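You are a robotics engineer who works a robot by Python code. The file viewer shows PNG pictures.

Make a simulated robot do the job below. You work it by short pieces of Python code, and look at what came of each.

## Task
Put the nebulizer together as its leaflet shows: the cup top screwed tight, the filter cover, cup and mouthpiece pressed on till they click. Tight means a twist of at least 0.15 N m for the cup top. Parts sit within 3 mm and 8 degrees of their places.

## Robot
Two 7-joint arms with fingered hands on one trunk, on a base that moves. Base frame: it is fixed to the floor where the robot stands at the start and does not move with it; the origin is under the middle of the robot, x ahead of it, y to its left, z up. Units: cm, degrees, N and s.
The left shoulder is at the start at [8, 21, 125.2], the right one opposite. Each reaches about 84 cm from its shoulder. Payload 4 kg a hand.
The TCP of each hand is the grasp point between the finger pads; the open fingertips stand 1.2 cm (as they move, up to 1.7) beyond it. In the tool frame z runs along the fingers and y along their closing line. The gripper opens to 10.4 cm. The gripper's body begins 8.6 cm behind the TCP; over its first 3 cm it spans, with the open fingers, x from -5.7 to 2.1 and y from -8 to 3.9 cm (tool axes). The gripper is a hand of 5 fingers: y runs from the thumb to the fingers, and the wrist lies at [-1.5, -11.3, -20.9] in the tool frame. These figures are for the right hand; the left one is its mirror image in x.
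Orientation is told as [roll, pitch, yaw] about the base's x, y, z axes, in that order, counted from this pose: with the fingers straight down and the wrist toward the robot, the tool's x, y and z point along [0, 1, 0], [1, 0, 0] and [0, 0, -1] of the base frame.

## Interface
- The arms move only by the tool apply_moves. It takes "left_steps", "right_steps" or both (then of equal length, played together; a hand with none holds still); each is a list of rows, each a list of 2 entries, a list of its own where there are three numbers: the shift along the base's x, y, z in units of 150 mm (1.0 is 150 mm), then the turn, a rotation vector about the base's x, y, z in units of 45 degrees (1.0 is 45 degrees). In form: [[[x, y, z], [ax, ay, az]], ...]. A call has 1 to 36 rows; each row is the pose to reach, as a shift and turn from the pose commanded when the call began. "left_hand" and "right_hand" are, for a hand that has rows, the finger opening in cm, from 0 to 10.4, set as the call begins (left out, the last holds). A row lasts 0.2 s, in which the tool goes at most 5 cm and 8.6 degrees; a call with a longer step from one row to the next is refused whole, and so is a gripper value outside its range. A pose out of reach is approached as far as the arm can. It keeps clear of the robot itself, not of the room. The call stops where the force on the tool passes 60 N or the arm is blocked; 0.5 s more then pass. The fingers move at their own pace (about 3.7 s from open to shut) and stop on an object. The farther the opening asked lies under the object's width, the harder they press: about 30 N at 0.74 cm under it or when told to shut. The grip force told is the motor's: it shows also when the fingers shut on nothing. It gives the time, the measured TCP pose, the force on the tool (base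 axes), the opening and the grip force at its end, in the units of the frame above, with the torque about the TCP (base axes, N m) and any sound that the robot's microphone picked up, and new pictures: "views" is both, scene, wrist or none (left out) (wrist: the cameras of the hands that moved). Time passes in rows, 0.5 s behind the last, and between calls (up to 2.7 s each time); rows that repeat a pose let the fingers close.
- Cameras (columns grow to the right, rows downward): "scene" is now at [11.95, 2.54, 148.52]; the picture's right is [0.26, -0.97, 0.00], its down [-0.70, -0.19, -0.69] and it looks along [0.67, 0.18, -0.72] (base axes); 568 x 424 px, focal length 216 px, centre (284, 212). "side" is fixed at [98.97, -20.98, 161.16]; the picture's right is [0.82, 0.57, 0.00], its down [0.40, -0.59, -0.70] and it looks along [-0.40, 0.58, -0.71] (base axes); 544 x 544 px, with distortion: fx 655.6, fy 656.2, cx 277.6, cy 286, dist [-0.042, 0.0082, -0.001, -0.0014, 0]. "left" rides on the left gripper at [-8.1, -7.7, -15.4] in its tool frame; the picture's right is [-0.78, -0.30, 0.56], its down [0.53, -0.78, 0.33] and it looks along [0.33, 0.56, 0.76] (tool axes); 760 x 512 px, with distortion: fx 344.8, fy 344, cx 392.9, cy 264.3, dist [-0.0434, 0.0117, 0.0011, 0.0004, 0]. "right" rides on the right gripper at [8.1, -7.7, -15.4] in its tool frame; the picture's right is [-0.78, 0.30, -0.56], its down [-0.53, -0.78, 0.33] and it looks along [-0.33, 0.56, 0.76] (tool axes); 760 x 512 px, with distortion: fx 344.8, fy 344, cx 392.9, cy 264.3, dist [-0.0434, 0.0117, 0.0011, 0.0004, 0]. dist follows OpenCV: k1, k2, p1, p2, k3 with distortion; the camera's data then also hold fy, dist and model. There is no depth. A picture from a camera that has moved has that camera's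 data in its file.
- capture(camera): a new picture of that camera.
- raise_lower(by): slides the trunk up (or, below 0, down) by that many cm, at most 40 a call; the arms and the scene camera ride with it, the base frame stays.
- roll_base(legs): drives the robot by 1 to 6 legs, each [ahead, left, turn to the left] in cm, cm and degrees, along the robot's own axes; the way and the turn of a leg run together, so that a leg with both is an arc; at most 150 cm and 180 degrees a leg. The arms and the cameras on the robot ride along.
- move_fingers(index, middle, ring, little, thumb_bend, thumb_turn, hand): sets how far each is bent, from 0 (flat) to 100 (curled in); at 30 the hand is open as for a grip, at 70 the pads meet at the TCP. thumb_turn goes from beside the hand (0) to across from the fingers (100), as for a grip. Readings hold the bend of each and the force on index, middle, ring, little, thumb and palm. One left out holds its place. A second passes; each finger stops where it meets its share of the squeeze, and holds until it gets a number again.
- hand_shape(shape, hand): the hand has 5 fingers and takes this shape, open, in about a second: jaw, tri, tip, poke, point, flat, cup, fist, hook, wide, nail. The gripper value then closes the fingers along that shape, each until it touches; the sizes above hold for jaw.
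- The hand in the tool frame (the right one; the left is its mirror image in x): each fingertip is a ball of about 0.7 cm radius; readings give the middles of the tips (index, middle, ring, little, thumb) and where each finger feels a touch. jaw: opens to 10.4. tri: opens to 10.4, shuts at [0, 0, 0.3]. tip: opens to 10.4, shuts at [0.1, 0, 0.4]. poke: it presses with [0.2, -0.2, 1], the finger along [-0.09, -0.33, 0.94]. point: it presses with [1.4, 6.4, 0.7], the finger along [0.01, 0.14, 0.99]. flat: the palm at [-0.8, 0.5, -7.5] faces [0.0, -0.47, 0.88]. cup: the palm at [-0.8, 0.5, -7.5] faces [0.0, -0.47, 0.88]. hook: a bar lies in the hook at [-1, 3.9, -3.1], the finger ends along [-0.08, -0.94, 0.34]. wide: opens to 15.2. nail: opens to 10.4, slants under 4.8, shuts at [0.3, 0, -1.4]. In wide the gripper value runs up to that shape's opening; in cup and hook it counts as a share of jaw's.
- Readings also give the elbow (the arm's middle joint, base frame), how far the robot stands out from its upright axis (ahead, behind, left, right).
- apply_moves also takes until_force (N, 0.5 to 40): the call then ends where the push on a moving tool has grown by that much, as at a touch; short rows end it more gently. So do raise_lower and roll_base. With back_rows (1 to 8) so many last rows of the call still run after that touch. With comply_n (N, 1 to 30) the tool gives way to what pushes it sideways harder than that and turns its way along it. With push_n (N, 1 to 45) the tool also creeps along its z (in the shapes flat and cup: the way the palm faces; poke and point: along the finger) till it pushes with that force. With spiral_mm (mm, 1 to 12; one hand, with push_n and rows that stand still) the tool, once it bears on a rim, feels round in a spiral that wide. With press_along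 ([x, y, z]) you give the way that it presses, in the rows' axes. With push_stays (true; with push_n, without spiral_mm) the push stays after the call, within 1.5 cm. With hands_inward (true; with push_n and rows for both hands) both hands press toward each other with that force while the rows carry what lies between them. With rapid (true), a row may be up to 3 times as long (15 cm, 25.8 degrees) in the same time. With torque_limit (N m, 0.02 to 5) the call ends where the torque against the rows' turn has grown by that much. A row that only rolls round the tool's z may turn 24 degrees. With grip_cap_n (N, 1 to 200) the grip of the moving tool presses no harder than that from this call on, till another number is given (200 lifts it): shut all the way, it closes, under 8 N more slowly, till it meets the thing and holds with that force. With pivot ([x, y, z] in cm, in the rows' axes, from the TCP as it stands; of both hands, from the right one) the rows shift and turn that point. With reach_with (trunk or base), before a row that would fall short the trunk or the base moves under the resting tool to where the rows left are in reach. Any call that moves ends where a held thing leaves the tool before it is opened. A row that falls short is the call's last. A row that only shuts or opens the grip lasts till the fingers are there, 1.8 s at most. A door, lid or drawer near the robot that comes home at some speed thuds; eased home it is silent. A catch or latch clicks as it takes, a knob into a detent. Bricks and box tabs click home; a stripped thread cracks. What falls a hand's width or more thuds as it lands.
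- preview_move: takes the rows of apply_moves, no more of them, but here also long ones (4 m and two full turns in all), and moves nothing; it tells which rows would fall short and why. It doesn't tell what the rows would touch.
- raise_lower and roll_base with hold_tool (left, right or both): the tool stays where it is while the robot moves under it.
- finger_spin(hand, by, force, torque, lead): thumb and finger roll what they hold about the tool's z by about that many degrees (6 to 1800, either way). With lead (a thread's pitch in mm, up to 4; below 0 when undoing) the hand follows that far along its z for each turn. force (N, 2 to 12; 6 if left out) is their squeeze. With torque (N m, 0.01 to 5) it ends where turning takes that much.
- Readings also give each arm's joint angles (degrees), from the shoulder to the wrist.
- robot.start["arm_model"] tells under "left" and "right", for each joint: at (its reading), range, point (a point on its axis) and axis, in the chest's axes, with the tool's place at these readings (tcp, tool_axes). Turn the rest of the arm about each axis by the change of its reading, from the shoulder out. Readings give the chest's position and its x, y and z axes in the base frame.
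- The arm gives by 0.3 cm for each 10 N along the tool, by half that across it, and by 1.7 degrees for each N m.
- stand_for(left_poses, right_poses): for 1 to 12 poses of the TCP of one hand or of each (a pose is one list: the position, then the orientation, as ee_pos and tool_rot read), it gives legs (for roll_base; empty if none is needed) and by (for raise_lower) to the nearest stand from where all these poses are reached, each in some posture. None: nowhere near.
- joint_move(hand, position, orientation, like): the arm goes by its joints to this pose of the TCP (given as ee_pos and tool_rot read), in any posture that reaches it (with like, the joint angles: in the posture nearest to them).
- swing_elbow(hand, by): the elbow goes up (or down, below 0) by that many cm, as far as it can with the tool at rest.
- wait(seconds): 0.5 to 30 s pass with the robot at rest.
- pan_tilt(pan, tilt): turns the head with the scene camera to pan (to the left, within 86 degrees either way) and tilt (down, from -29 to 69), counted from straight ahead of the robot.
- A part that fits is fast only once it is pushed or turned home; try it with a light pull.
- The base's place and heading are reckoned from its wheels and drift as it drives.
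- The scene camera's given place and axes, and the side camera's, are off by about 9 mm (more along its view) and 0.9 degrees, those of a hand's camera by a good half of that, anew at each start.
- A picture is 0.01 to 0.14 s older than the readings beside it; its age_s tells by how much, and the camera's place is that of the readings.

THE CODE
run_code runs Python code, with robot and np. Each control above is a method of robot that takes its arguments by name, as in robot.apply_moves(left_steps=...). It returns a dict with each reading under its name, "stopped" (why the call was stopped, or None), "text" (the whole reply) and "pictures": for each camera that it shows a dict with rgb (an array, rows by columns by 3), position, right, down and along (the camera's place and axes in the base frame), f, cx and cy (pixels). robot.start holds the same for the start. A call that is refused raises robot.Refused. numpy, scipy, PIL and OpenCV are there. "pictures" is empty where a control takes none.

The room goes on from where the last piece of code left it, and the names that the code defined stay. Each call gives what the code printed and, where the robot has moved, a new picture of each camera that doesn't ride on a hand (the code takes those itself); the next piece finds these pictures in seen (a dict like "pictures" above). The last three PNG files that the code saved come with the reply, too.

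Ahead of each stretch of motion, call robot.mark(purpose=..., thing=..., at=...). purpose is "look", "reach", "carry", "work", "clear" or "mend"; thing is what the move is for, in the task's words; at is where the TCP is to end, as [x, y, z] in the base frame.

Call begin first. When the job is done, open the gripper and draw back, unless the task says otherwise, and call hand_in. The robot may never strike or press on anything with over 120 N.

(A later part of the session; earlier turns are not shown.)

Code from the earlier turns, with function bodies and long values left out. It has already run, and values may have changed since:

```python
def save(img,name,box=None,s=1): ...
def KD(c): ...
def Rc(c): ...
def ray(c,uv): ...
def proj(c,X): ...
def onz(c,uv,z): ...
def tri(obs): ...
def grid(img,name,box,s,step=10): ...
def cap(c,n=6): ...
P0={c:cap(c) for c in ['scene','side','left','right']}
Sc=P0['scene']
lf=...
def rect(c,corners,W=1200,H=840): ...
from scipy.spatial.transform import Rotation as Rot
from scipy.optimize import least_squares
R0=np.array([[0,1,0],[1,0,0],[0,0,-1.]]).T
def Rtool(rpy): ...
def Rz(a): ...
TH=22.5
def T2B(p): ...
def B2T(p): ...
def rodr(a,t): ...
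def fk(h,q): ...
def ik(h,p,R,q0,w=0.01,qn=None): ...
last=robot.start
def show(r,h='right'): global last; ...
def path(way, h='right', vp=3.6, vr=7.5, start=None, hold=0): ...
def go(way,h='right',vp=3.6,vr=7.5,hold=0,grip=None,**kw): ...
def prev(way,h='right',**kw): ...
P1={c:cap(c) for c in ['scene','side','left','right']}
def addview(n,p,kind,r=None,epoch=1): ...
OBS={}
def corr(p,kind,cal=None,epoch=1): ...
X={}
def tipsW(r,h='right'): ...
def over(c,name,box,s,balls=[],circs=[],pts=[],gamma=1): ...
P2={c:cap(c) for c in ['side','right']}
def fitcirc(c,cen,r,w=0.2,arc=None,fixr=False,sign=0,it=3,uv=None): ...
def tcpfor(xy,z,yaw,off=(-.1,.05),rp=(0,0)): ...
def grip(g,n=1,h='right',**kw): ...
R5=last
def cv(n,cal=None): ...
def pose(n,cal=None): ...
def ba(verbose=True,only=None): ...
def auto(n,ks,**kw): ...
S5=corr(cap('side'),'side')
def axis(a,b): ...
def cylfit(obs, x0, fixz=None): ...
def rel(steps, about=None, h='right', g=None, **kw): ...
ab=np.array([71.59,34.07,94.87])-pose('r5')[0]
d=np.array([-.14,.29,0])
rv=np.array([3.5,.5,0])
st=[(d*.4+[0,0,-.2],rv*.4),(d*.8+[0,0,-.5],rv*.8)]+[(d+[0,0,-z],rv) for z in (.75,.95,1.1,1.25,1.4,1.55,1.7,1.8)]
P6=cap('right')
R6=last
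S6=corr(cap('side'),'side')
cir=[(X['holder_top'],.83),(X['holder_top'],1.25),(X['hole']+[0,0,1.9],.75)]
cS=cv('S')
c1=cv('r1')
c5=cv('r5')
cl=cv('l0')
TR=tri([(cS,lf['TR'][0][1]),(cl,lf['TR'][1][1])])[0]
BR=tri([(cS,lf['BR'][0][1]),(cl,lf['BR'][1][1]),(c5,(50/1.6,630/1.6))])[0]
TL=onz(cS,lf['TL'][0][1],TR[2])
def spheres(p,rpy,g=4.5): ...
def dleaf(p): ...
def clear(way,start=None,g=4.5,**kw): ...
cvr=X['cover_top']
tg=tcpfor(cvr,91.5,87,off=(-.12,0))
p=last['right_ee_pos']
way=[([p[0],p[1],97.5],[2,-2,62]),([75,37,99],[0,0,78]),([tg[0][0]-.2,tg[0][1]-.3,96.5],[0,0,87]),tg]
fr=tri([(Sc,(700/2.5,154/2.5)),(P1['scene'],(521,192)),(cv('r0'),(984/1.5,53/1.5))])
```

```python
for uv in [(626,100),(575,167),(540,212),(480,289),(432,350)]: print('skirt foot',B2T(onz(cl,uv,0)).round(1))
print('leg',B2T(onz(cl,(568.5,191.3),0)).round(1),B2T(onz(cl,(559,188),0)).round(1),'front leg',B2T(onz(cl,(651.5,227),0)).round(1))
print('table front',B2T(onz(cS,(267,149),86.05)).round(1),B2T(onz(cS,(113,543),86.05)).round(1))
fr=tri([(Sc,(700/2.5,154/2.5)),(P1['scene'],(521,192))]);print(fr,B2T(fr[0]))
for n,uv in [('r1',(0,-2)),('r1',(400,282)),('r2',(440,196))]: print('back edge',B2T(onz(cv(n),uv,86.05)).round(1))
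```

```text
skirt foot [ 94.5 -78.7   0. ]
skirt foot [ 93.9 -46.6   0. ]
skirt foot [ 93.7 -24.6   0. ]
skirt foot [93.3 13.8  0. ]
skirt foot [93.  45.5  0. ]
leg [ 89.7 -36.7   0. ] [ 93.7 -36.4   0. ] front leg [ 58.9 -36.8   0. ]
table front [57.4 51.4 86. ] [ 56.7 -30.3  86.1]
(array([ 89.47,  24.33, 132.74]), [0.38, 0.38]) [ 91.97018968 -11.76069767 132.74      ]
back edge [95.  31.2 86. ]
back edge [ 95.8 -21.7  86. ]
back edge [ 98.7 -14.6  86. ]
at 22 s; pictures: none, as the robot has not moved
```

```python
over(S5,'a.png',(310,220,410,320),10,gamma=.6,balls=tipsW(R5))
def intool(c,n):
    t,R=pose(n);c=dict(c);c['position']=R.T@(c['position']-t);c['right'],c['down'],c['along']=Rc(c)@R;return c
a2=intool(corr(P2['side'],'side'),'r2');a5=intool(S5,'r5')
print('DIP',tri([(a2,(323,417.5)),(a5,(361.8,289))]))
o,d=ray(a2,(338.4,427))
for x in (-4.5,-5,-5.5): p=o+d*(x-o[0])/d[0];print(p.round(1),proj(a5,p).round(1))
```

```text
DIP (array([-3.95, -0.7 , -4.75]), [0.25, 0.25])
[-4.5  1.2 -3.5] [376.9 295.4]
[-5.   1.2 -4.3] [379.5 293.8]
[-5.5  1.1 -5.1] [382.2 292.1]
at 22 s; pictures: a.png
```

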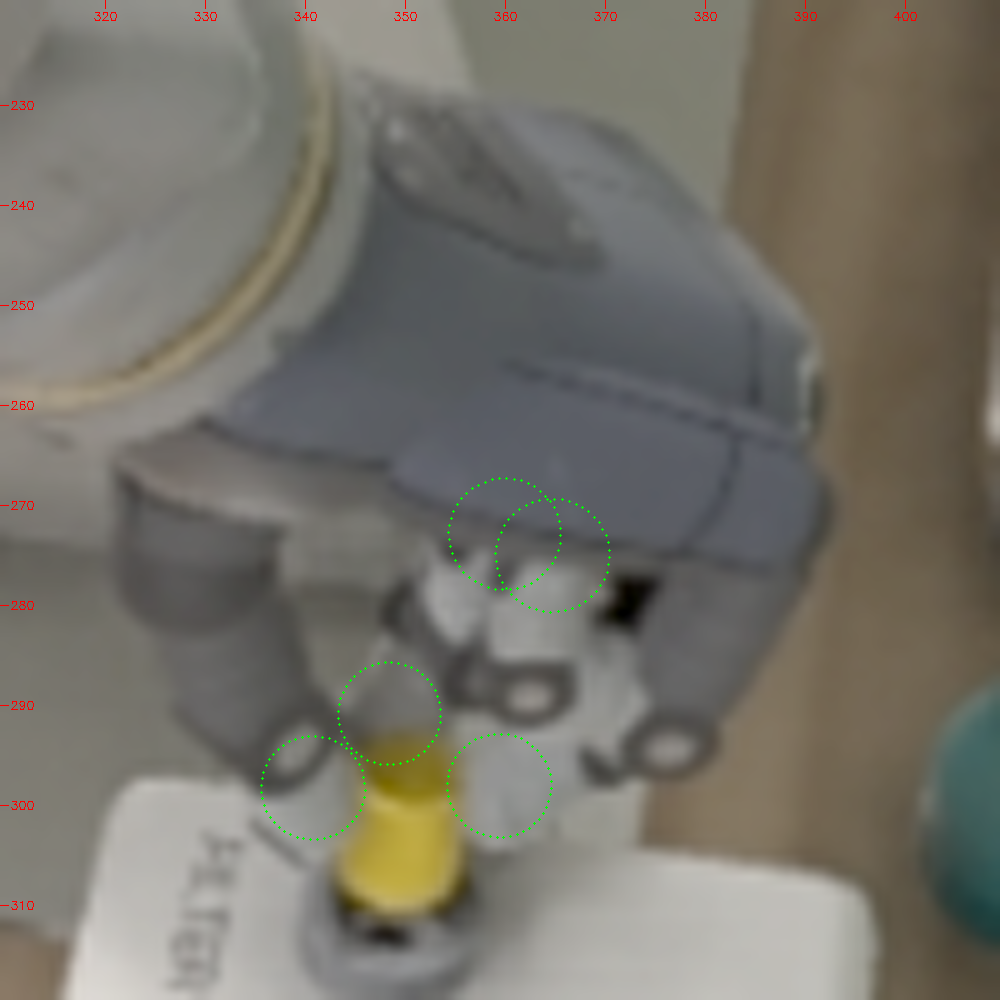

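```python
def ori(phi,lean=0):
    R=Rot.from_rotvec(np.radians(-lean)*T2B([0,1,0])).as_matrix()@Rz(phi+TH)
    e=Rot.from_matrix(R).as_euler('xyz',degrees=True);e[2]+=360*round((phi+TH-e[2])/360);return e.tolist()
def at(pt,o,off=(-.12,0,0),dz=0):
    return ((np.array(pt,float)+[0,0,dz]-Rtool(o)@np.array(off)).tolist(),list(o))
robot.mark(purpose='clear',thing='filter',at=[71,34.6,98])
oc=ori(75,7);gp=np.array([cvr[0],cvr[1],87.8])
p=last['right_ee_pos'];o=last['right_tool_rot']
way=[([p[0],p[1],97.3],[o[0],o[1],64]),([75,37.5,99],[-3,-1,82]),at(gp,oc,dz=8.5),at(gp,oc,dz=4.5)]
clear(way+[at(gp,oc)]);prev(way+[at(gp,oc)])
grip(4.3,n=3)
robot.mark(purpose='reach',thing='filter cover',at=at(gp,oc)[0])
go(way,vp=2.2,vr=6)
P7=cap('right');R7=last;addview('r7',P7,'right',R7);S7=corr(cap('side'),'side')
over(S7,'a.png',(325,240,480,400),6,circs=cir,gamma=.7)
over(cv('r7'),'b.png',(0,0,760,512),1.7,pts=list(X.values()),gamma=.6)
```

```text
10 {'leaf': (np.float64(4.2), 'knuckle', 1), 'wall': (np.float64(1.0), 'curl', 6)}
10 every row is in reach
right fingertips at the last pose, as now bent (base frame): [[78.7, 42.5, 87.4], [80.3, 43.4, 87.7], [81.4, 41.9, 94.6], [82.5, 41.8, 95.3], [79.8, 41.0, 87.5]]
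t 23.6 stop: None
  ee_pos [71.04, 34.55, 94.9]
  tool_rot [2.2, -2.8, 59.8]
  contact_force [-1.0, 0.3, 0.1]
  ft_torque [-0.04, -0.02, 0.0]
  finger_gap 4.36
  finger_force 0.1
  finger forces [0.0, 0.1, 0.0, 0.0, 0.0, 0.0]
  fingertips [[0.93, 2.8, 0.37], [-0.91, 2.91, 0.31], [-2.46, -0.68, -5.51], [-3.63, -0.81, -6.26], [0.01, -3.0, 0.29]]
  joint angles [-50.8, -1.6, 41.3, 106.9, 9.0, -66.4, -8.4]
  | right joints allow a turn about the tool's z of: [210.0, -90.0]
  | robot x, y, heading: [29.92, 13.58, 41.6]
  | chest position: [30.38, 13.4, 135.3]
t 26.2 stop: None
  ee_pos [79.49, 42.28, 92.3]
  tool_rot [-6.7, -1.5, 97.2]
  contact_force [-0.3, -0.2, -0.3]
  ft_torque [0.03, 0.02, 0.03]
  finger_gap 4.36
  finger_force 0.0
  finger forces [0.1, 0.1, 0.0, 0.0, 0.1, 0.0]
  fingertips [[0.93, 2.8, 0.37], [-0.91, 2.91, 0.31], [-2.46, -0.68, -5.51], [-3.63, -0.81, -6.26], [0.01, -3.0, 0.29]]
  joint angles [-28.1, 30.2, 42.8, 72.3, 14.2, -75.7, -73.3]
  | right joints allow a turn about the tool's z of: [180.0, -90.0]
  | robot x, y, heading: [29.92, 13.58, 41.6]
  | chest position: [30.34, 13.55, 135.16]
Traceback (most recent call last):
  File "code24", line 17, in <module>
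    over(cv('r7'),'b.png',(0,0,760,512),1.7,pts=list(X.values()),gamma=.6)
    ~~~~^^^^^^^^^^^^^^^^^^^^^^^^^^^^^^^^^^^^^^^^^^^^^^^^^^^^^^^^^^^^^^^^^^
  File "code10", line 65, in over
    for p in pts: dr(p,(0,255,255))
                  ~~^^^^^^^^^^^^^^^
  File "code10", line 60, in dr
    for u in np.atleast_2d(proj(c,Pw)): cv2.circle(im,(int((u[0]-x0+.5)*s),int((u[1]-y0+.5)*s)),1,col,-1)
                                        ~~~~~~~~~~^^^^^^^^^^^^^^^^^^^^^^^^^^^^^^^^^^^^^^^^^^^^^^^^^^^^^^^
cv2.error: OpenCV(4.12.0) :-1: error: (-5:Bad argument) in function 'circle'
> Overload resolution failed:
>  - Can't parse 'center'. Sequence item with index 0 has a wrong type
>  - Can't parse 'center'. Sequence item with index 0 has a wrong type
at 26 s; pictures: scene, side, a.png
```

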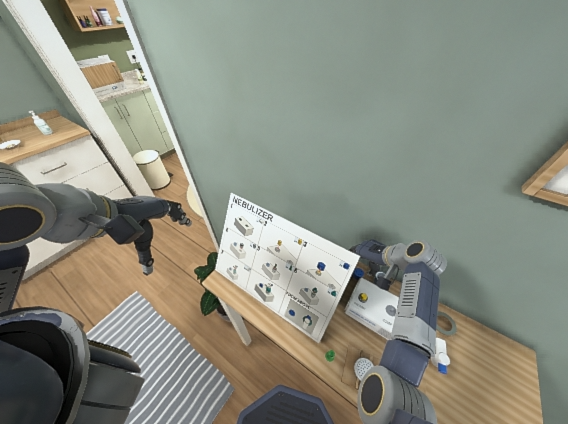

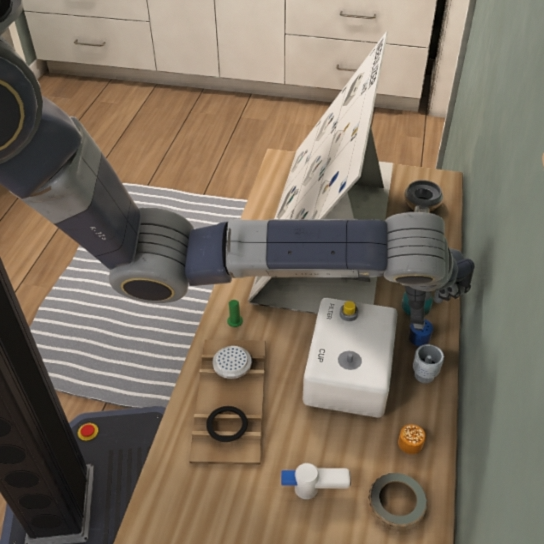

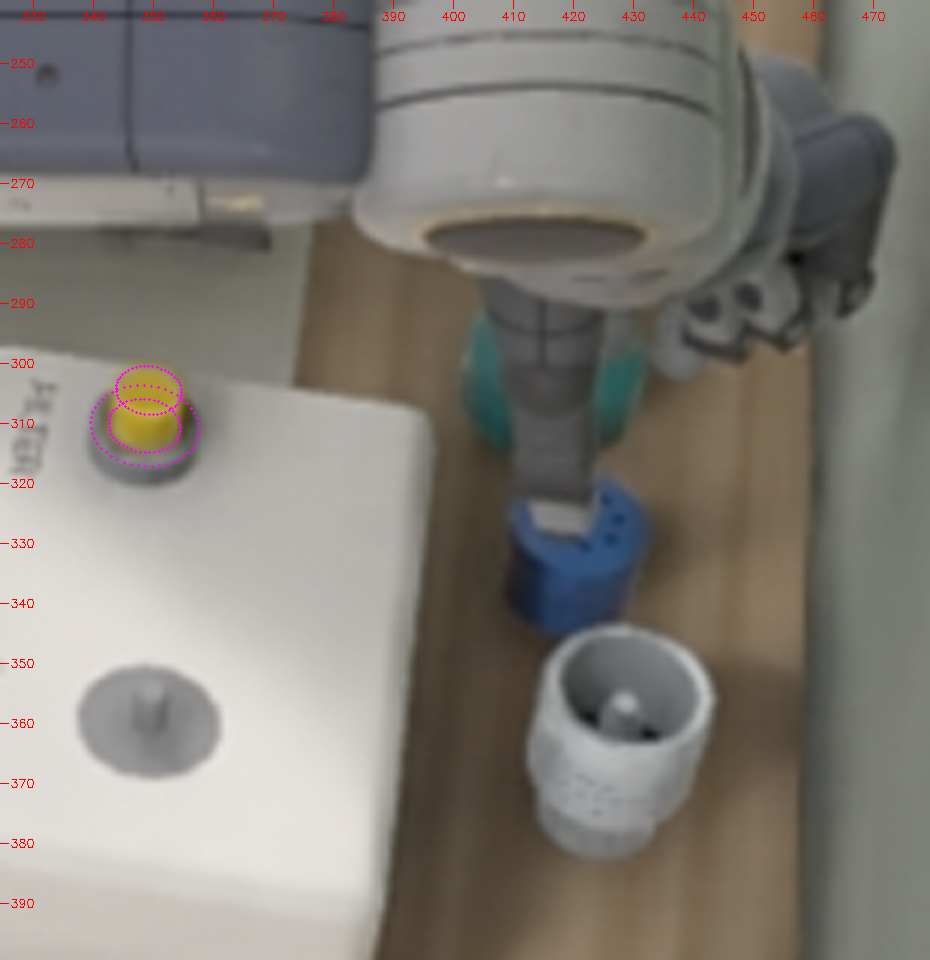

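```python
def vis(c): return [x for x in X.values() if (x-c['position'])@c['along']>0.55*np.linalg.norm(x-c['position'])]
auto('r7',['cupdisc','neck_top','cover_top','cup_rim'])
over(cv('r7'),'b.png',(0,0,760,512),1.7,pts=vis(cv('r7')),gamma=.6)
over(cv('r7'),'c.png',(290,220,450,440),5,pts=vis(cv('r7')),gamma=.6)
```

```text
cupdisc r7 r 1.59 med 0.041 0.92 d [0.19 0.25] False
neck_top r7 r 0.66 med 0.007 1.0 d [-0.08  0.03] True
cover_top r7 r 1.65 med 0.014 1.0 d [-0.06  0.05] True
cup_rim r7 r 1.57 med 0.007 1.0 d [-0.05  0.03] True
at 26 s; pictures: b.png, c.png
```

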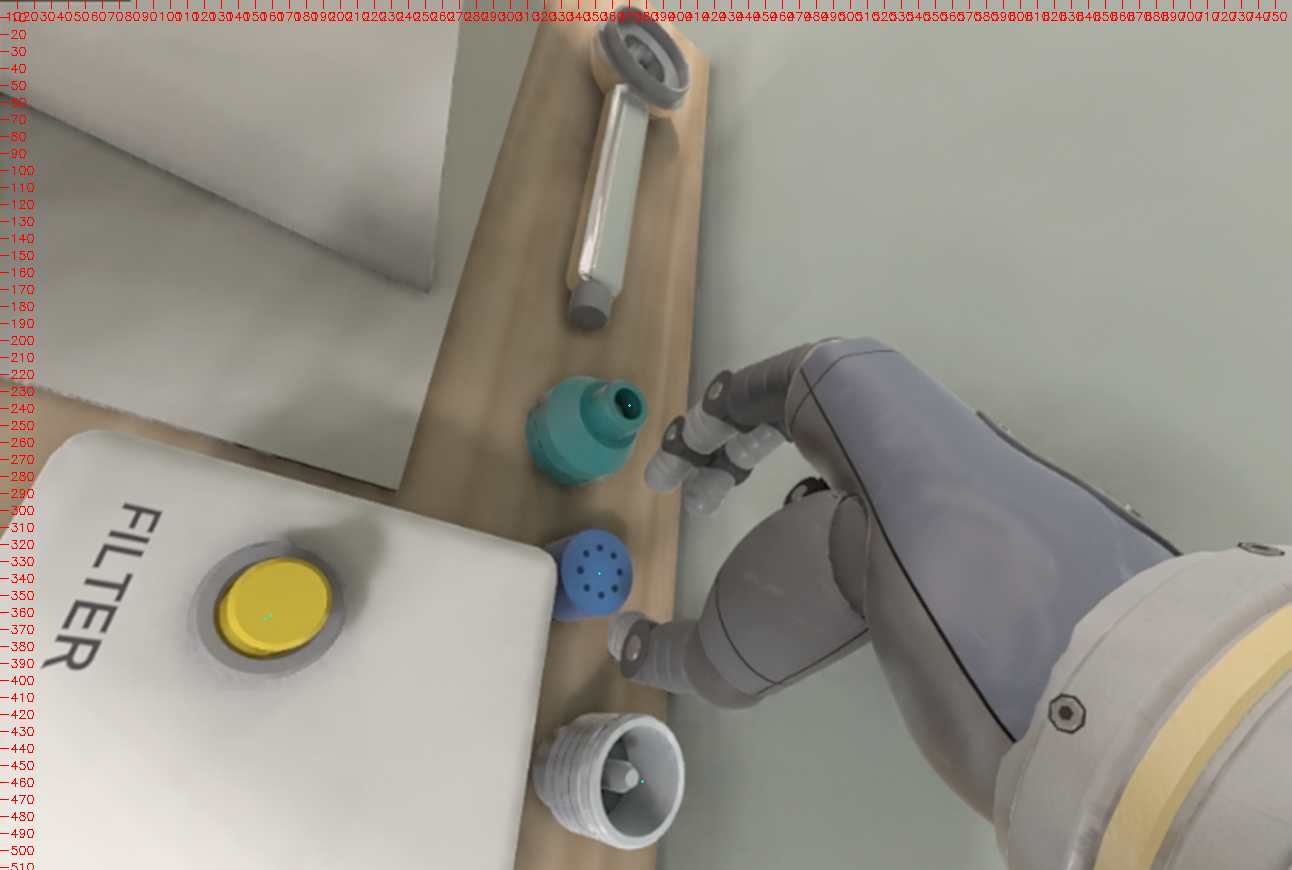

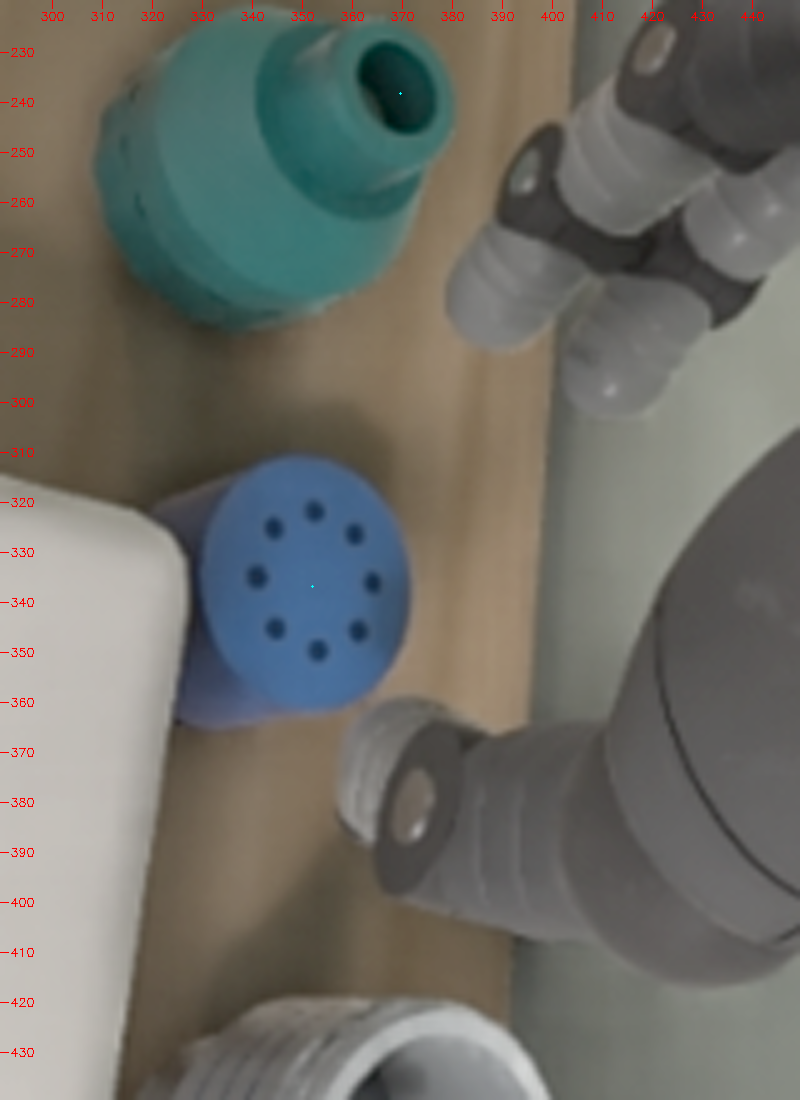

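```python
c7=cv('r7')
cen,rr,md,ok=fitcirc(c7,X['holder_top']+[0,0,1.15],.72,sign=-1);print(cen,rr,md)
OBS['filter_in']={'r7':tuple(proj(c7,cen))}
cen,rr,md,ok=fitcirc(S7,X['holder_top']+[0,0,1.15],.72);print(cen,rr,md)
ba(only=['cover_top','holder_top','cup_rim','neck_top','cupdisc'])
def upd(n):
    # take the refined pose of view n as the start of the next path
    global last
    t,R=pose(n);last=dict(last);e=Rot.from_matrix(R@R0.T).as_euler('xyz',degrees=True)
    last['right_ee_pos']=t.tolist();last['right_tool_rot']=e.tolist()
upd('r7');cvr=X['cover_top'];gp=np.array([cvr[0],cvr[1],87.75])
go([at(gp,oc,off=(-.05,0,0))],vp=.9,until_force=4)
P8=cap('right');R8=last;addview('r8',P8,'right',R8)
over(cv('r8'),'a.png',(290,200,470,440),4,pts=vis(cv('r8')),gamma=.6)
if not R8['stopped']:
    grip(0,grip_cap_n=20)
    P9=cap('right');R9=last;addview('r9',P9,'right',R9)
    over(cv('r9'),'b.png',(290,200,470,440),4,pts=vis(cv('r9')),gamma=.6)
```

```text
[71.35813284 34.35289539 94.86260167] 0.8065013603264259 0.01692023937432835
[71.37725025 34.48540379 94.86260167] 0.6858138276784438 0.023499187717615444
S rms 0.14 {} 
r0 rms 0.49 {'baffle_top': [-0.8, -0.6], 'mouth_top': [0.4, -1.0], 'steel': [0.3, 1.0]} [ 0.   -0.    0.   -0.02  0.01  0.02]
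l0 rms 0.52 {'mouth_top': [-0.6, -1.5]} [-0.01  0.    0.   -0.02  0.01 -0.02]
r1 rms 0.27 {'board1': [-0.9, -0.2]} [ 0.01  0.03 -0.02  0.03  0.03 -0.03]
r2 rms 0.49 {'cup_rim': [0.8, 1.3]} [ 0.05 -0.    0.03 -0.04 -0.05 -0.1 ]
r3 rms 0.27 {} [-0.    0.03 -0.01  0.05  0.01  0.05]
r5 rms 0.23 {} [-0.06 -0.05 -0.01  0.01  0.05  0.04]
r7 rms 0.06 {} [ 0.02 -0.01 -0.    0.    0.   -0.02]
side [-1.77 -0.36  0.35  0.48 -0.29 -0.14]
right [ 0.2   0.1  -0.88  0.15  0.15 -0.91]
{'cupdisc': [75.53, 27.45, 92.99], 'holder_top': [71.4, 34.35, 93.74], 'cup_rim': [83.38, 36.23, 90.5], 'cover_top': [79.72, 42.14, 88.24], 'neck_top': [76.54, 47.63, 90.23]}
t 28.5 stop: None
  ee_pos [79.67, 42.04, 87.77]
  tool_rot [-6.5, -2.1, 97.8]
  contact_force [-0.5, -0.3, 0.6]
  ft_torque [-0.02, 0.0, 0.03]
  finger_gap 4.36
  finger_force 0.0
  finger forces [0.0, 0.0, 0.0, 0.0, 0.0, 0.0]
  fingertips [[0.93, 2.8, 0.37], [-0.91, 2.91, 0.31], [-2.46, -0.68, -5.51], [-3.63, -0.81, -6.26], [0.01, -3.0, 0.29]]
  joint angles [-26.2, 28.8, 43.0, 64.7, 17.2, -68.8, -78.4]
  | right joints allow a turn about the tool's z of: [170.0, -70.0]
  | robot x, y, heading: [29.92, 13.58, 41.6]
  | chest position: [30.34, 13.53, 135.16]
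t 30.2 stop: None
  ee_pos [79.68, 42.04, 87.82]
  tool_rot [-6.6, -2.1, 97.8]
  contact_force [-0.3, -0.1, 0.2]
  ft_torque [0.0, 0.02, 0.0]
  finger_gap 2.56
  finger_force 13.7
  finger forces [6.7, 4.8, 0.0, 0.0, 11.6, 0.0]
  fingertips [[0.91, 1.94, 0.35], [-0.82, 1.76, 0.26], [-2.53, -0.7, -6.03], [-3.58, -0.72, -6.64], [-0.08, -2.07, 0.25]]
  joint angles [-26.3, 28.8, 43.0, 64.8, 17.1, -68.8, -78.3]
  | right_touch: [[0.83, 1.54, 0.41], [-0.71, 1.27, 0.32], -, -, [0.1, -1.6, 0.35]]
  | right joints allow a turn about the tool's z of: [170.0, -70.0]
  | robot x, y, heading: [29.92, 13.58, 41.6]
  | chest position: [30.32, 13.53, 135.16]
at 30 s; pictures: scene, side, a.png, b.png
```

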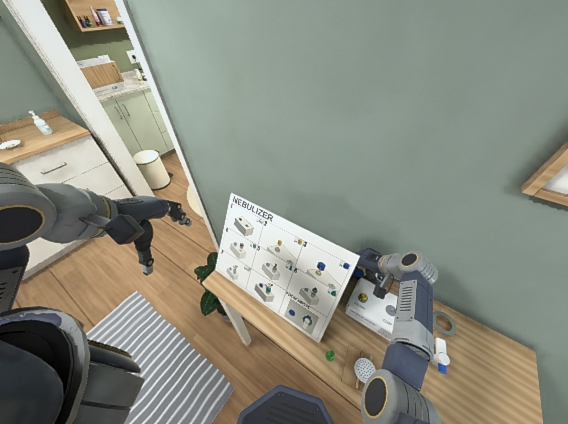

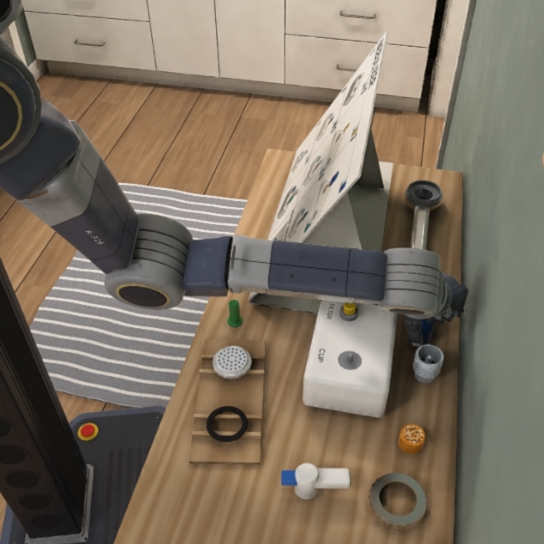

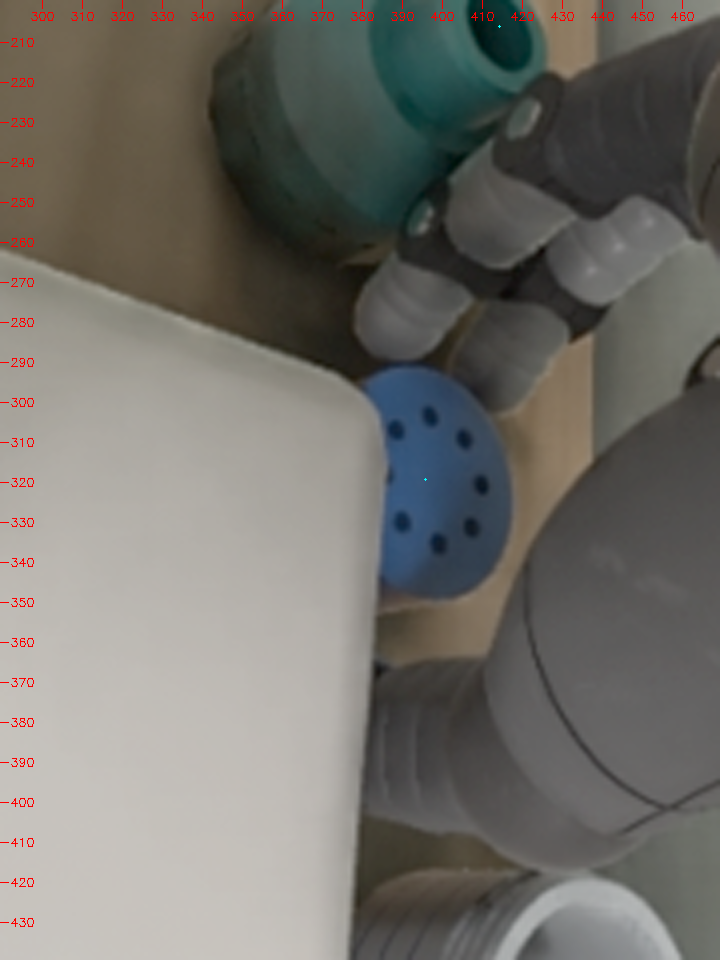

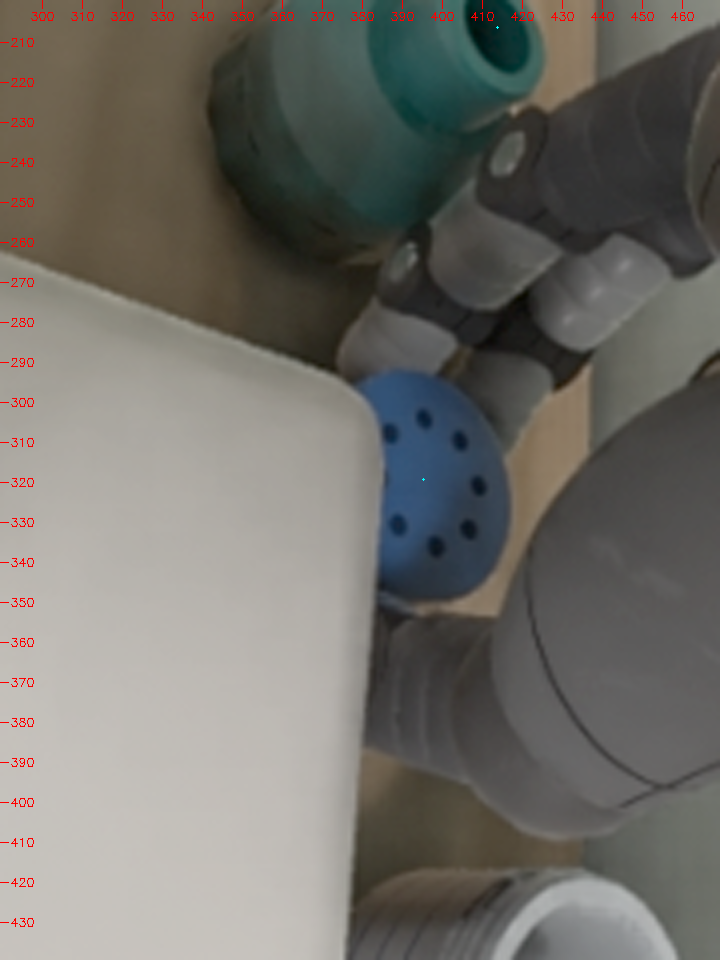

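```python
p=np.array(R9['right_ee_pos']);o=[-6.65,-1.9,97.6]
off=Rtool(o).T@(cvr+[-.05,-.02,0]-p);print(off)
h=X['holder_top'];o2=[o[0],o[1],62]
tg=at([h[0],h[1],97.6],o2,off)
way=[(p+[0,0,5],o),(p+[-.8,-.6,10],[o[0],o[1],94]),([74.5,37,99.3],[o[0],o[1],74]),tg]
clear(way);prev(way)
robot.mark(purpose='carry',thing='filter cover',at=[tg[0][0],tg[0][1],94.8])
go(way,vp=2.2,vr=6)
P10=cap('right');R10=last;addview('r10',P10,'right',R10);S10=corr(cap('side'),'side')
auto('r10',['cupdisc','neck_top'])
t,R=pose('r10');ct=t+R@off
cir=[(ct,1.65),(ct-[0,0,2.2],1.65),(h,1.25),(h-[0,0,.75],1.25)]
over(S10,'a.png',(320,270,380,330),15,circs=cir,gamma=.7)
over(cv('r10'),'b.png',(310,270,440,390),8,circs=cir,gamma=.6)
over(cv('r10'),'c.png',(0,0,760,512),1.6,pts=vis(cv('r10')))
```

```text
[-0.04533002  0.09703346 -0.41162462]
9 {'leaf': (np.float64(3.9), 'knuckle', 8), 'wall': (np.float64(1.0), 'curl', 0)}
9 every row is in reach
right fingertips at the last pose, as now bent (base frame): [[71.5, 36.4, 96.7], [73.0, 35.5, 97.0], [72.5, 32.7, 103.4], [73.4, 32.2, 104.1], [70.4, 32.5, 96.8]]
t 33.1 stop: None
  ee_pos [71.4, 34.36, 97.37]
  tool_rot [-6.6, -2.0, 62.2]
  contact_force [-0.4, -0.5, -0.5]
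  ft_torque [0.0, 0.03, -0.01]
  finger_gap 2.32
  finger_force 13.5
  finger forces [7.6, 5.0, 0.0, 0.1, 12.4, 0.0]
  fingertips [[0.91, 1.94, 0.35], [-0.8, 1.83, 0.34], [-2.48, -0.41, -6.52], [-3.68, -0.5, -7.05], [0.13, -2.23, 0.3]]
  joint angles [-55.0, 1.1, 41.7, 110.1, -1.1, -71.4, -9.9]
  | right_touch: [[0.79, 1.46, 0.42], [-0.77, 1.31, 0.27], -, -, [0.18, -1.73, 0.23]]
  | right joints allow a turn about the tool's z of: [200.0, -80.0]
  | robot x, y, heading: [29.92, 13.58, 41.6]
  | chest position: [30.34, 13.56, 135.14]
cupdisc r10 r 1.56 med 0.014 1.0 d [-0.12  0.06] True
neck_top r10 r 0.64 med 0.008 1.0 d [-0.09 -0.04] True
at 33 s; pictures: scene, side, a.png, b.png, c.png
```

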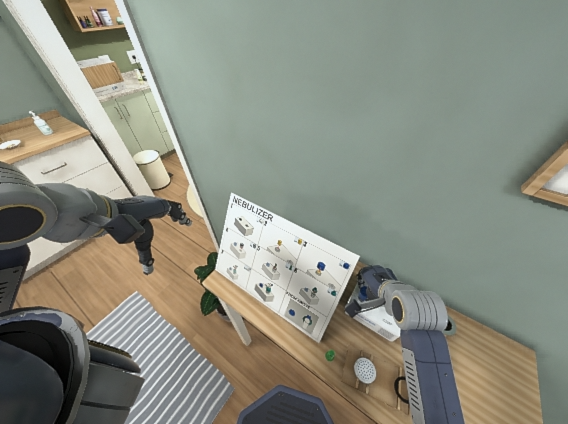

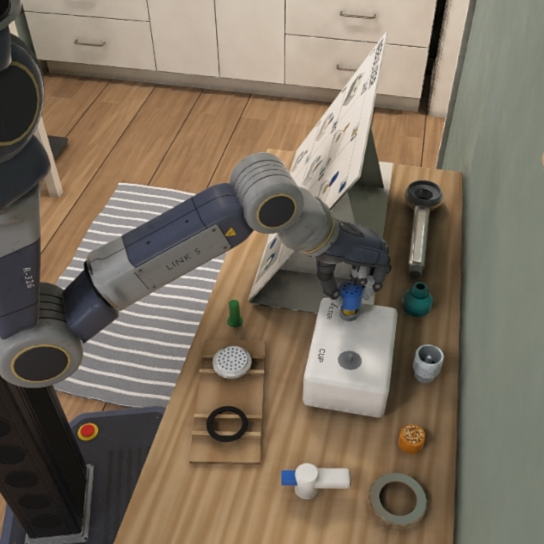

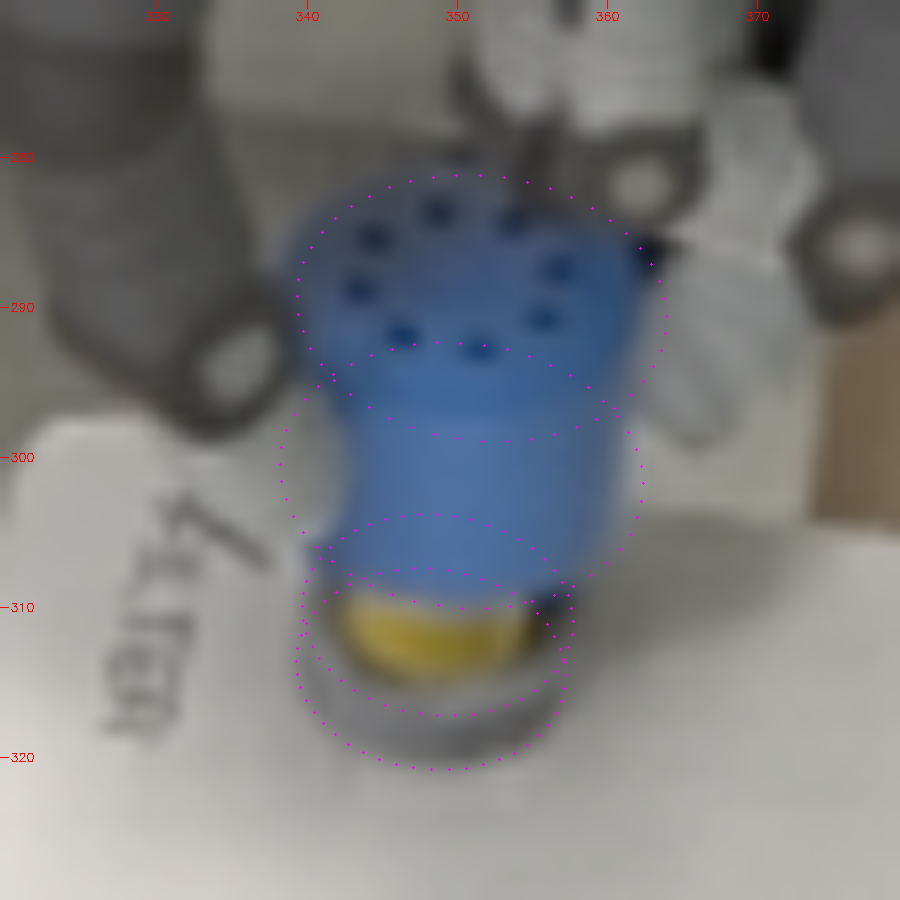

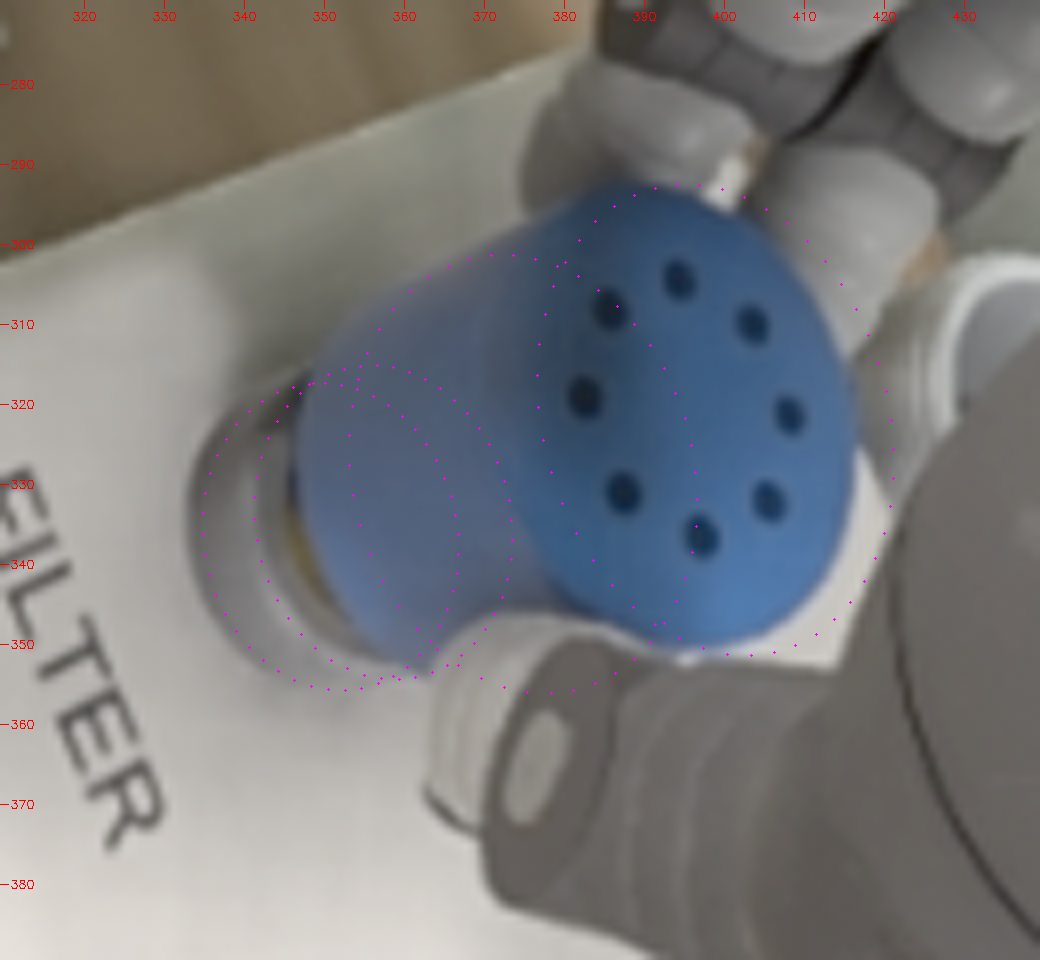

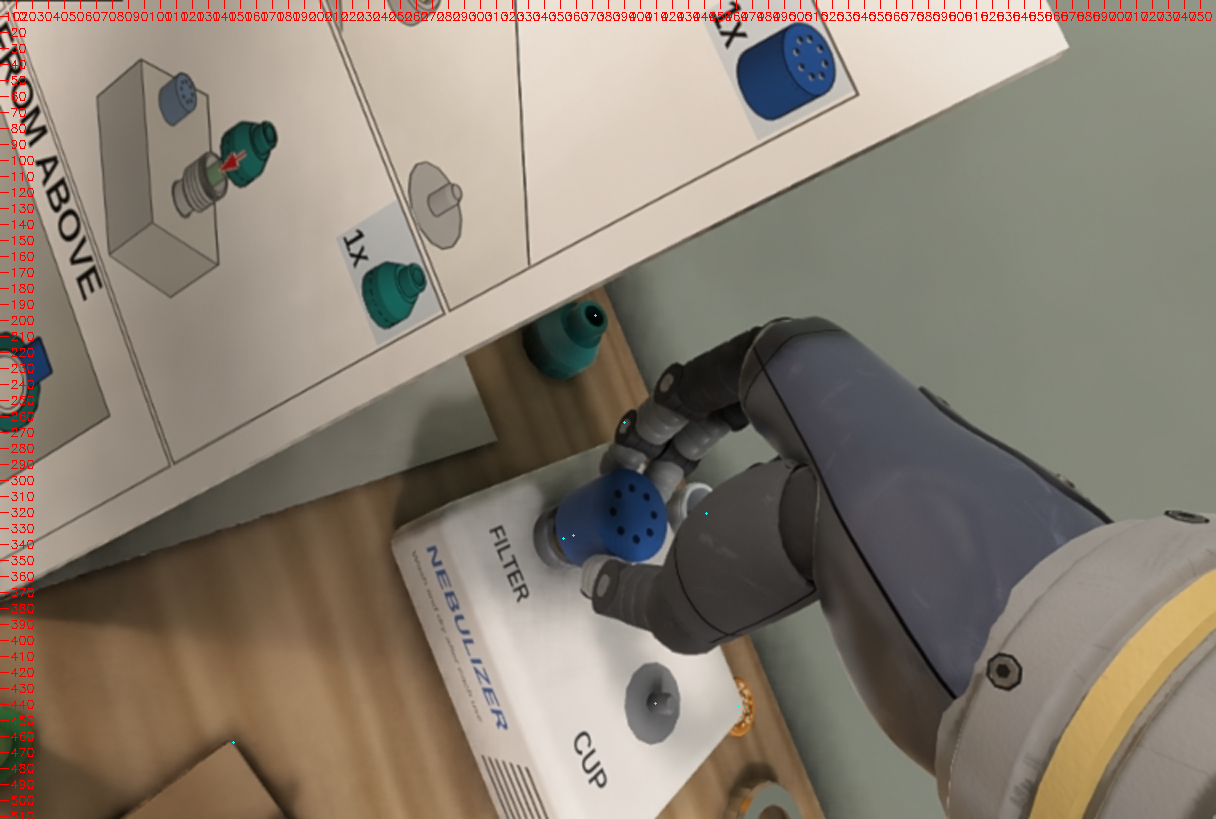

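```python
OBS['board1']['r10']=(235/1.6-.2,738/1.6-.2)
c10=cv('r10')
# holder foot, near side arc
for n,c in (('r5',cv('r5')),('r10',c10)):
    dd=c['position']-h;a=np.degrees(np.arctan2(dd[1],dd[0]))
    print(n,fitcirc(c,h-[0,0,.75],1.25,arc=[(a-60,a+60)],fixr=True,sign=1))
ba(only=['cover_top','holder_top','cupdisc']);h=X['holder_top'];c10=cv('r10');S10=corr(robot.capture(camera='side')['pictures']['side'],'side');S10['rgb']=cap('side')['rgb']
def px(X_,Y_,x0,y0,s): return (x0+X_/s-.5,y0+Y_/s-.5)
dS=[px(a,b,320,270,15) for a,b in [(440,213),(513,225),(557,270),(542,320),(478,348),(402,335),(360,290),(374,240)]]
dH=[px(a,b,310,270,8) for a,b in [(680,280),(752,325),(789,415),(769,501),(701,537),(624,493),(585,398),(610,310)]]
d7=[px(a,b,290,220,5) for a,b in [(315,511),(355,534),(373,582),(358,631),(318,651),(276,628),(257,577),(274,528)]]
d1=[px(a,b,50,90,5) for a,b in [(615,316),(653,325),(678,349),(676,376),(645,391),(608,383),(583,358),(587,330)]]
print('dots on table',tri([(cv('r7'),np.mean(d7,0)),(cv('r1'),np.mean(d1,0))]))
print('dots now',tri([(S10,np.mean(dS,0)),(c10,np.mean(dH,0))]))
D=np.array([tri([(S10,a),(c10,b)])[0] for a,b in zip(dS,dH)]);print(D)
n=np.linalg.svd(D-D.mean(0))[2][2];n*=np.sign(n[2]);print('tilt',np.degrees(n[:2]))
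for H in (2.3,2.4,2.5):
    ob=[(c10,uv,0,.85) for uv in dH]+[(S10,uv,0,.85) for uv in dS]
    ob+=[(c10,px(a,b,310,270,8),-H,1.63) for a,b in [(297,450),(308,535),(350,635),(400,670),(325,360)]]+[(c10,px(a,b,310,270,8),None,1.64) for a,b in [(430,273),(520,225)]]
    ob+=[(S10,px(a,b,320,270,15),-H,1.63) for a,b in [(460,612),(380,600),(540,600)]]
    x=cylfit(ob,ct);print(H,'bottom',x[:3]-H*axis(*x[3:]))
```

```text
r5 (array([71.362468  , 34.35349286, 92.98979581]), 1.25, 0.006291688830386999, np.float64(1.0))
r10 (array([71.24145126, 34.37654881, 92.98979581]), 1.25, 0.005521137919913488, np.float64(1.0))
S rms 0.14 {} 
r0 rms 0.49 {'baffle_top': [-0.8, -0.6], 'mouth_top': [0.4, -1.0], 'steel': [0.3, 1.0]} [ 0.   -0.    0.   -0.02  0.01  0.02]
l0 rms 0.54 {'mouth_top': [-0.6, -1.5]} [-0.01  0.    0.   -0.02  0.01 -0.02]
r1 rms 0.27 {} [ 0.01  0.05 -0.03  0.05  0.01 -0.07]
r2 rms 0.51 {'cup_rim': [0.9, 1.4]} [ 0.05 -0.    0.02 -0.03 -0.05 -0.12]
r3 rms 0.26 {} [ 0.    0.03 -0.02  0.04 -0.    0.03]
r5 rms 0.31 {} [-0.05 -0.03 -0.04  0.04  0.02  0.03]
r7 rms 0.08 {} [ 0.02 -0.   -0.01  0.   -0.   -0.02]
r10 rms 0.3 {} [-0.03 -0.03  0.1  -0.08  0.05  0.06]
side [-1.85 -0.41  0.41  0.51 -0.36 -0.19]
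right [ 0.19  0.09 -0.89  0.19  0.13 -0.89]
{'cupdisc': [75.54, 27.46, 92.97], 'holder_top': [71.42, 34.37, 93.71], 'cover_top': [79.74, 42.16, 88.19]}
dots on table (array([79.75, 42.16, 88.31]), [0.01, 0.01])
dots now (array([71.15, 34.49, 97.85]), [0.04, 0.04])
[[70.75 35.12 98.15]
 [71.4  34.97 98.3 ]
 [71.93 34.55 98.2 ]
 [71.99 34.07 97.93]
 [71.56 33.81 97.6 ]
 [70.88 33.98 97.41]
 [70.37 34.43 97.5 ]
 [70.31 34.88 97.82]]
tilt [-17.93240298 -30.52155825]
fit [71.15 34.47 97.8  -0.59  3.54] sd [0.01 0.02 0.02 0.86 0.85] res [ 0.07  0.11  0.11  0.07  0.07  0.06  0.05  0.02  0.15  0.2   0.14  0.01
 -0.06 -0.04 -0.01  0.06  0.09  0.1   0.17  0.08  0.02 -0.03 -0.    0.16
  0.11  0.21 -0.    0.01]
2.3 bottom [71.17228964 34.33077377 95.50074261]
fit [71.14 34.48 97.83 -1.41  3.32] sd [0.01 0.02 0.02 0.81 0.81] res [ 0.05  0.07  0.07  0.06  0.08  0.07  0.06  0.03  0.12  0.17  0.13  0.03
 -0.02 -0.02 -0.01  0.04  0.06  0.07  0.14  0.05  0.   -0.02 -0.    0.09
  0.04  0.15 -0.    0.01]
2.4 bottom [71.20037267 34.3367545  95.43126302]
fit [71.13 34.47 97.86 -2.2   2.7 ] sd [0.01 0.02 0.02 0.75 0.77] res [ 0.04  0.04  0.04  0.05  0.08  0.08  0.06  0.03  0.08  0.13  0.11  0.05
  0.02 -0.   -0.01  0.02  0.03  0.03  0.11  0.04 -0.02 -0.03 -0.01  0.03
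 -0.02  0.09 -0.    0.01]
2.5 bottom [71.22971957 34.35660897 95.36175491]
at 33 s; pictures: none, as the robot has not moved
```

```python
for sh in (1,-1):
    T=[tri([(S10,a),(c10,b)]) for a,b in zip(np.roll(dS,sh,0),dH)];D=np.array([t[0] for t in T])
    n=np.linalg.svd(D-D.mean(0))[2][2];n*=np.sign(n[2]);print(sh,'tilt',np.degrees(n[:2]),np.mean([t[1][0] for t in T]),np.linalg.norm(D-D.mean(0),axis=1).round(2))
print([round(np.linalg.norm(onz(cv('r7'),u,88.31)-[79.75,42.16,88.31]),2) for u in d7])
def dotfit(c,d,x0):
    def f(x):
        R=Rot.from_euler('xyz',[x[3],x[4],0],degrees=True).as_matrix();a=x[5]-np.arange(8)*np.pi/4
        return (proj(c,x[:3]+.92*np.c_[np.cos(a),np.sin(a),0*a]@R.T)-d).ravel()
    p=onz(c,d[0],x0[2])-x0
    s=least_squares(f,list(x0)+[0,0,np.arctan2(p[1],p[0])]);print(s.x.round(2),np.abs(s.fun).mean().round(2))
dotfit(cv('r7'),d7,np.array([79.75,42.16,88.31]));dotfit(c10,dH,np.array([71.15,34.49,97.85]))
for H in (2.35,2.45):
    ob=[(c10,uv,0,.92) for uv in dH]+[(S10,uv,0,.92) for uv in dS]
    ob+=[(c10,px(a,b,310,270,8),-H,1.66) for a,b in [(297,450),(308,535),(350,635),(400,670),(325,360)]]+[(c10,px(a,b,310,270,8),None,1.66) for a,b in [(430,273),(520,225)]]
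    ob+=[(S10,px(a,b,320,270,15),-H,1.66) for a,b in [(460,610),(380,598),(540,594)]]
    x=cylfit(ob,ct);print(H,'bottom',x[:3]-H*axis(*x[3:]))
over(cv('S'),'a.png',(395,300,450,355),16,circs=[([79.75,42.16,88.31],1.66),([79.75,42.16,85.95],1.66)],gamma=.6)
```

```text
1 tilt [-25.71625275 -50.41750137] 0.35125000000000006 [0.82 0.81 0.85 0.88 0.82 0.84 0.92 0.87]
-1 tilt [-2.67073476  2.63320478] 0.03875 [0.91 0.91 0.89 0.89 0.91 0.91 0.89 0.89]
[np.float64(0.91), np.float64(0.91), np.float64(0.91), np.float64(0.9), np.float64(0.91), np.float64(0.89), np.float64(0.9), np.float64(0.9)]
[79.91 42.34 87.97  0.38  0.42  2.14] 0.04
[71.45 34.53 97.5  -1.33 -2.55  1.53] 0.05
fit [71.14 34.49 97.83 -0.45  5.57] sd [0.01 0.02 0.02 0.82 0.81] res [-0.02  0.02  0.01 -0.01  0.03  0.04  0.   -0.06  0.06  0.12  0.06 -0.05
 -0.06 -0.04 -0.05 -0.03  0.05  0.05  0.11  0.    0.   -0.   -0.02  0.09
  0.04  0.1  -0.    0.01]
2.35 bottom [71.16250053 34.26247059 95.48791053]
fit [71.14 34.49 97.86 -1.39  4.88] sd [0.01 0.02 0.02 0.77 0.78] res [-0.03 -0.02 -0.02 -0.02  0.04  0.05  0.01 -0.05  0.02  0.08  0.05 -0.02
 -0.02 -0.02 -0.06 -0.05  0.02  0.01  0.08 -0.01 -0.02 -0.01 -0.02  0.02
 -0.03  0.04 -0.    0.01]
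2.45 bottom [71.19480653 34.28128554 95.41865405]
at 33 s; pictures: a.png
```

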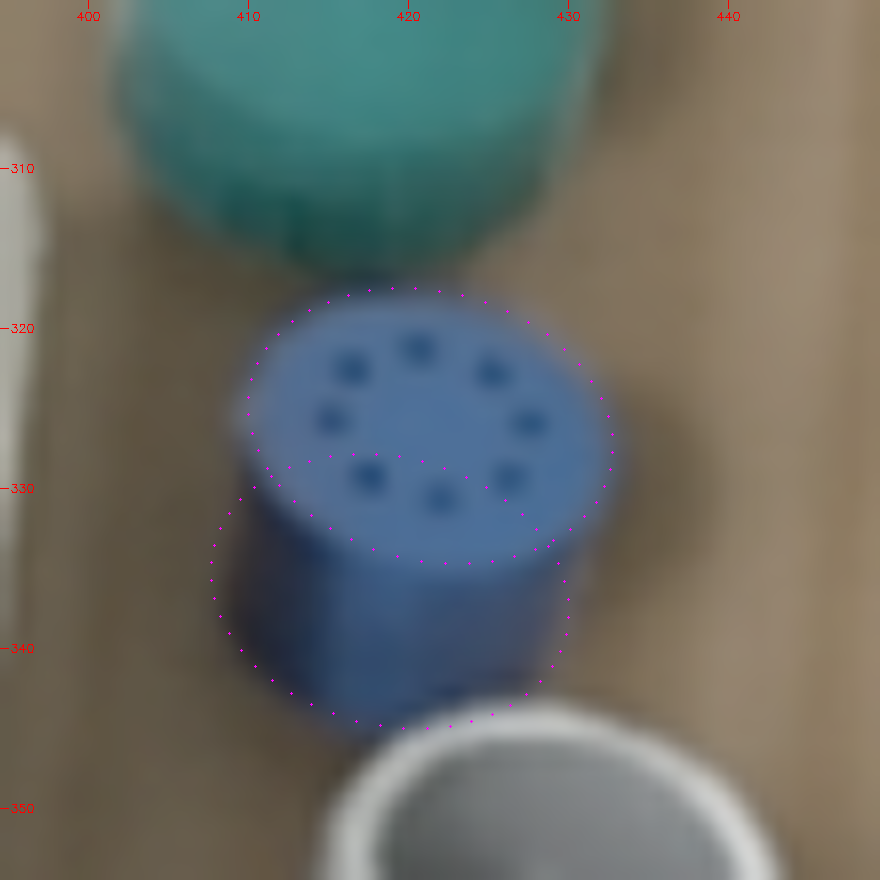

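```python
ab=np.array([71.24,34.37,95.42])-pose('r10')[0]
d=np.array([.15,0,0]);rv=np.array([2.7,2.3,0])
st=[(d*.45+[0,0,-.2],rv*.45),(d*.85+[0,0,-.6],rv*.85)]+[(d+[0,0,-z],rv) for z in (1.0,1.35,1.6,1.8,1.95,2.1,2.25,2.4,2.5)]
rel(st,ab,until_force=4)
P11=cap('right');R11=last;addview('r11',P11,'right',R11);S11=corr(cap('side'),'side')
b=np.array([h[0],h[1],92.97])
cir=[(b,1.65),(b+[0,0,2.4],1.65),(b+[0,0,2.4],.9)]
over(S11,'a.png',(320,270,380,330),15,circs=cir,gamma=.7)
over(cv('r11'),'b.png',(310,270,440,390),8,circs=cir,gamma=.6)
```

```text
t 36.1 stop: stopped in row 11 (right hand): the force on the tool changed by as much as was asked; the commanded pose now lies on the row's line, as far along as the tool got
  ee_pos [71.53, 34.19, 94.81]
  tool_rot [-3.6, -2.8, 62.2]
  contact_force [-2.4, 1.8, -0.2]
  ft_torque [-0.01, 0.02, 0.01]
  finger_gap 2.35
  finger_force 18.9
  finger forces [10.6, 7.5, 0.1, 0.0, 16.8, 0.1]
  fingertips [[0.76, 2.03, 0.47], [-0.83, 1.79, 0.44], [-2.48, -0.41, -6.52], [-3.68, -0.5, -7.05], [0.12, -1.99, 0.26]]
  joint angles [-53.7, -2.0, 41.9, 107.0, 4.4, -65.5, -10.0]
  | right_touch: [[0.67, 1.52, 0.5], [-0.69, 1.28, 0.28], -, -, [0.14, -1.54, 0.26]]
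  | right joints allow a turn about the tool's z of: [210.0, -90.0]
  | robot x, y, heading: [29.92, 13.58, 41.6]
  | chest position: [30.32, 13.57, 135.14]
  | heard: snap
  | stopped in row 11 (right hand): the force on the tool changed by as much as was asked; the commanded pose now lies on the row's line, as far along as the tool got
at 36 s; pictures: scene, side, a.png, b.png
```

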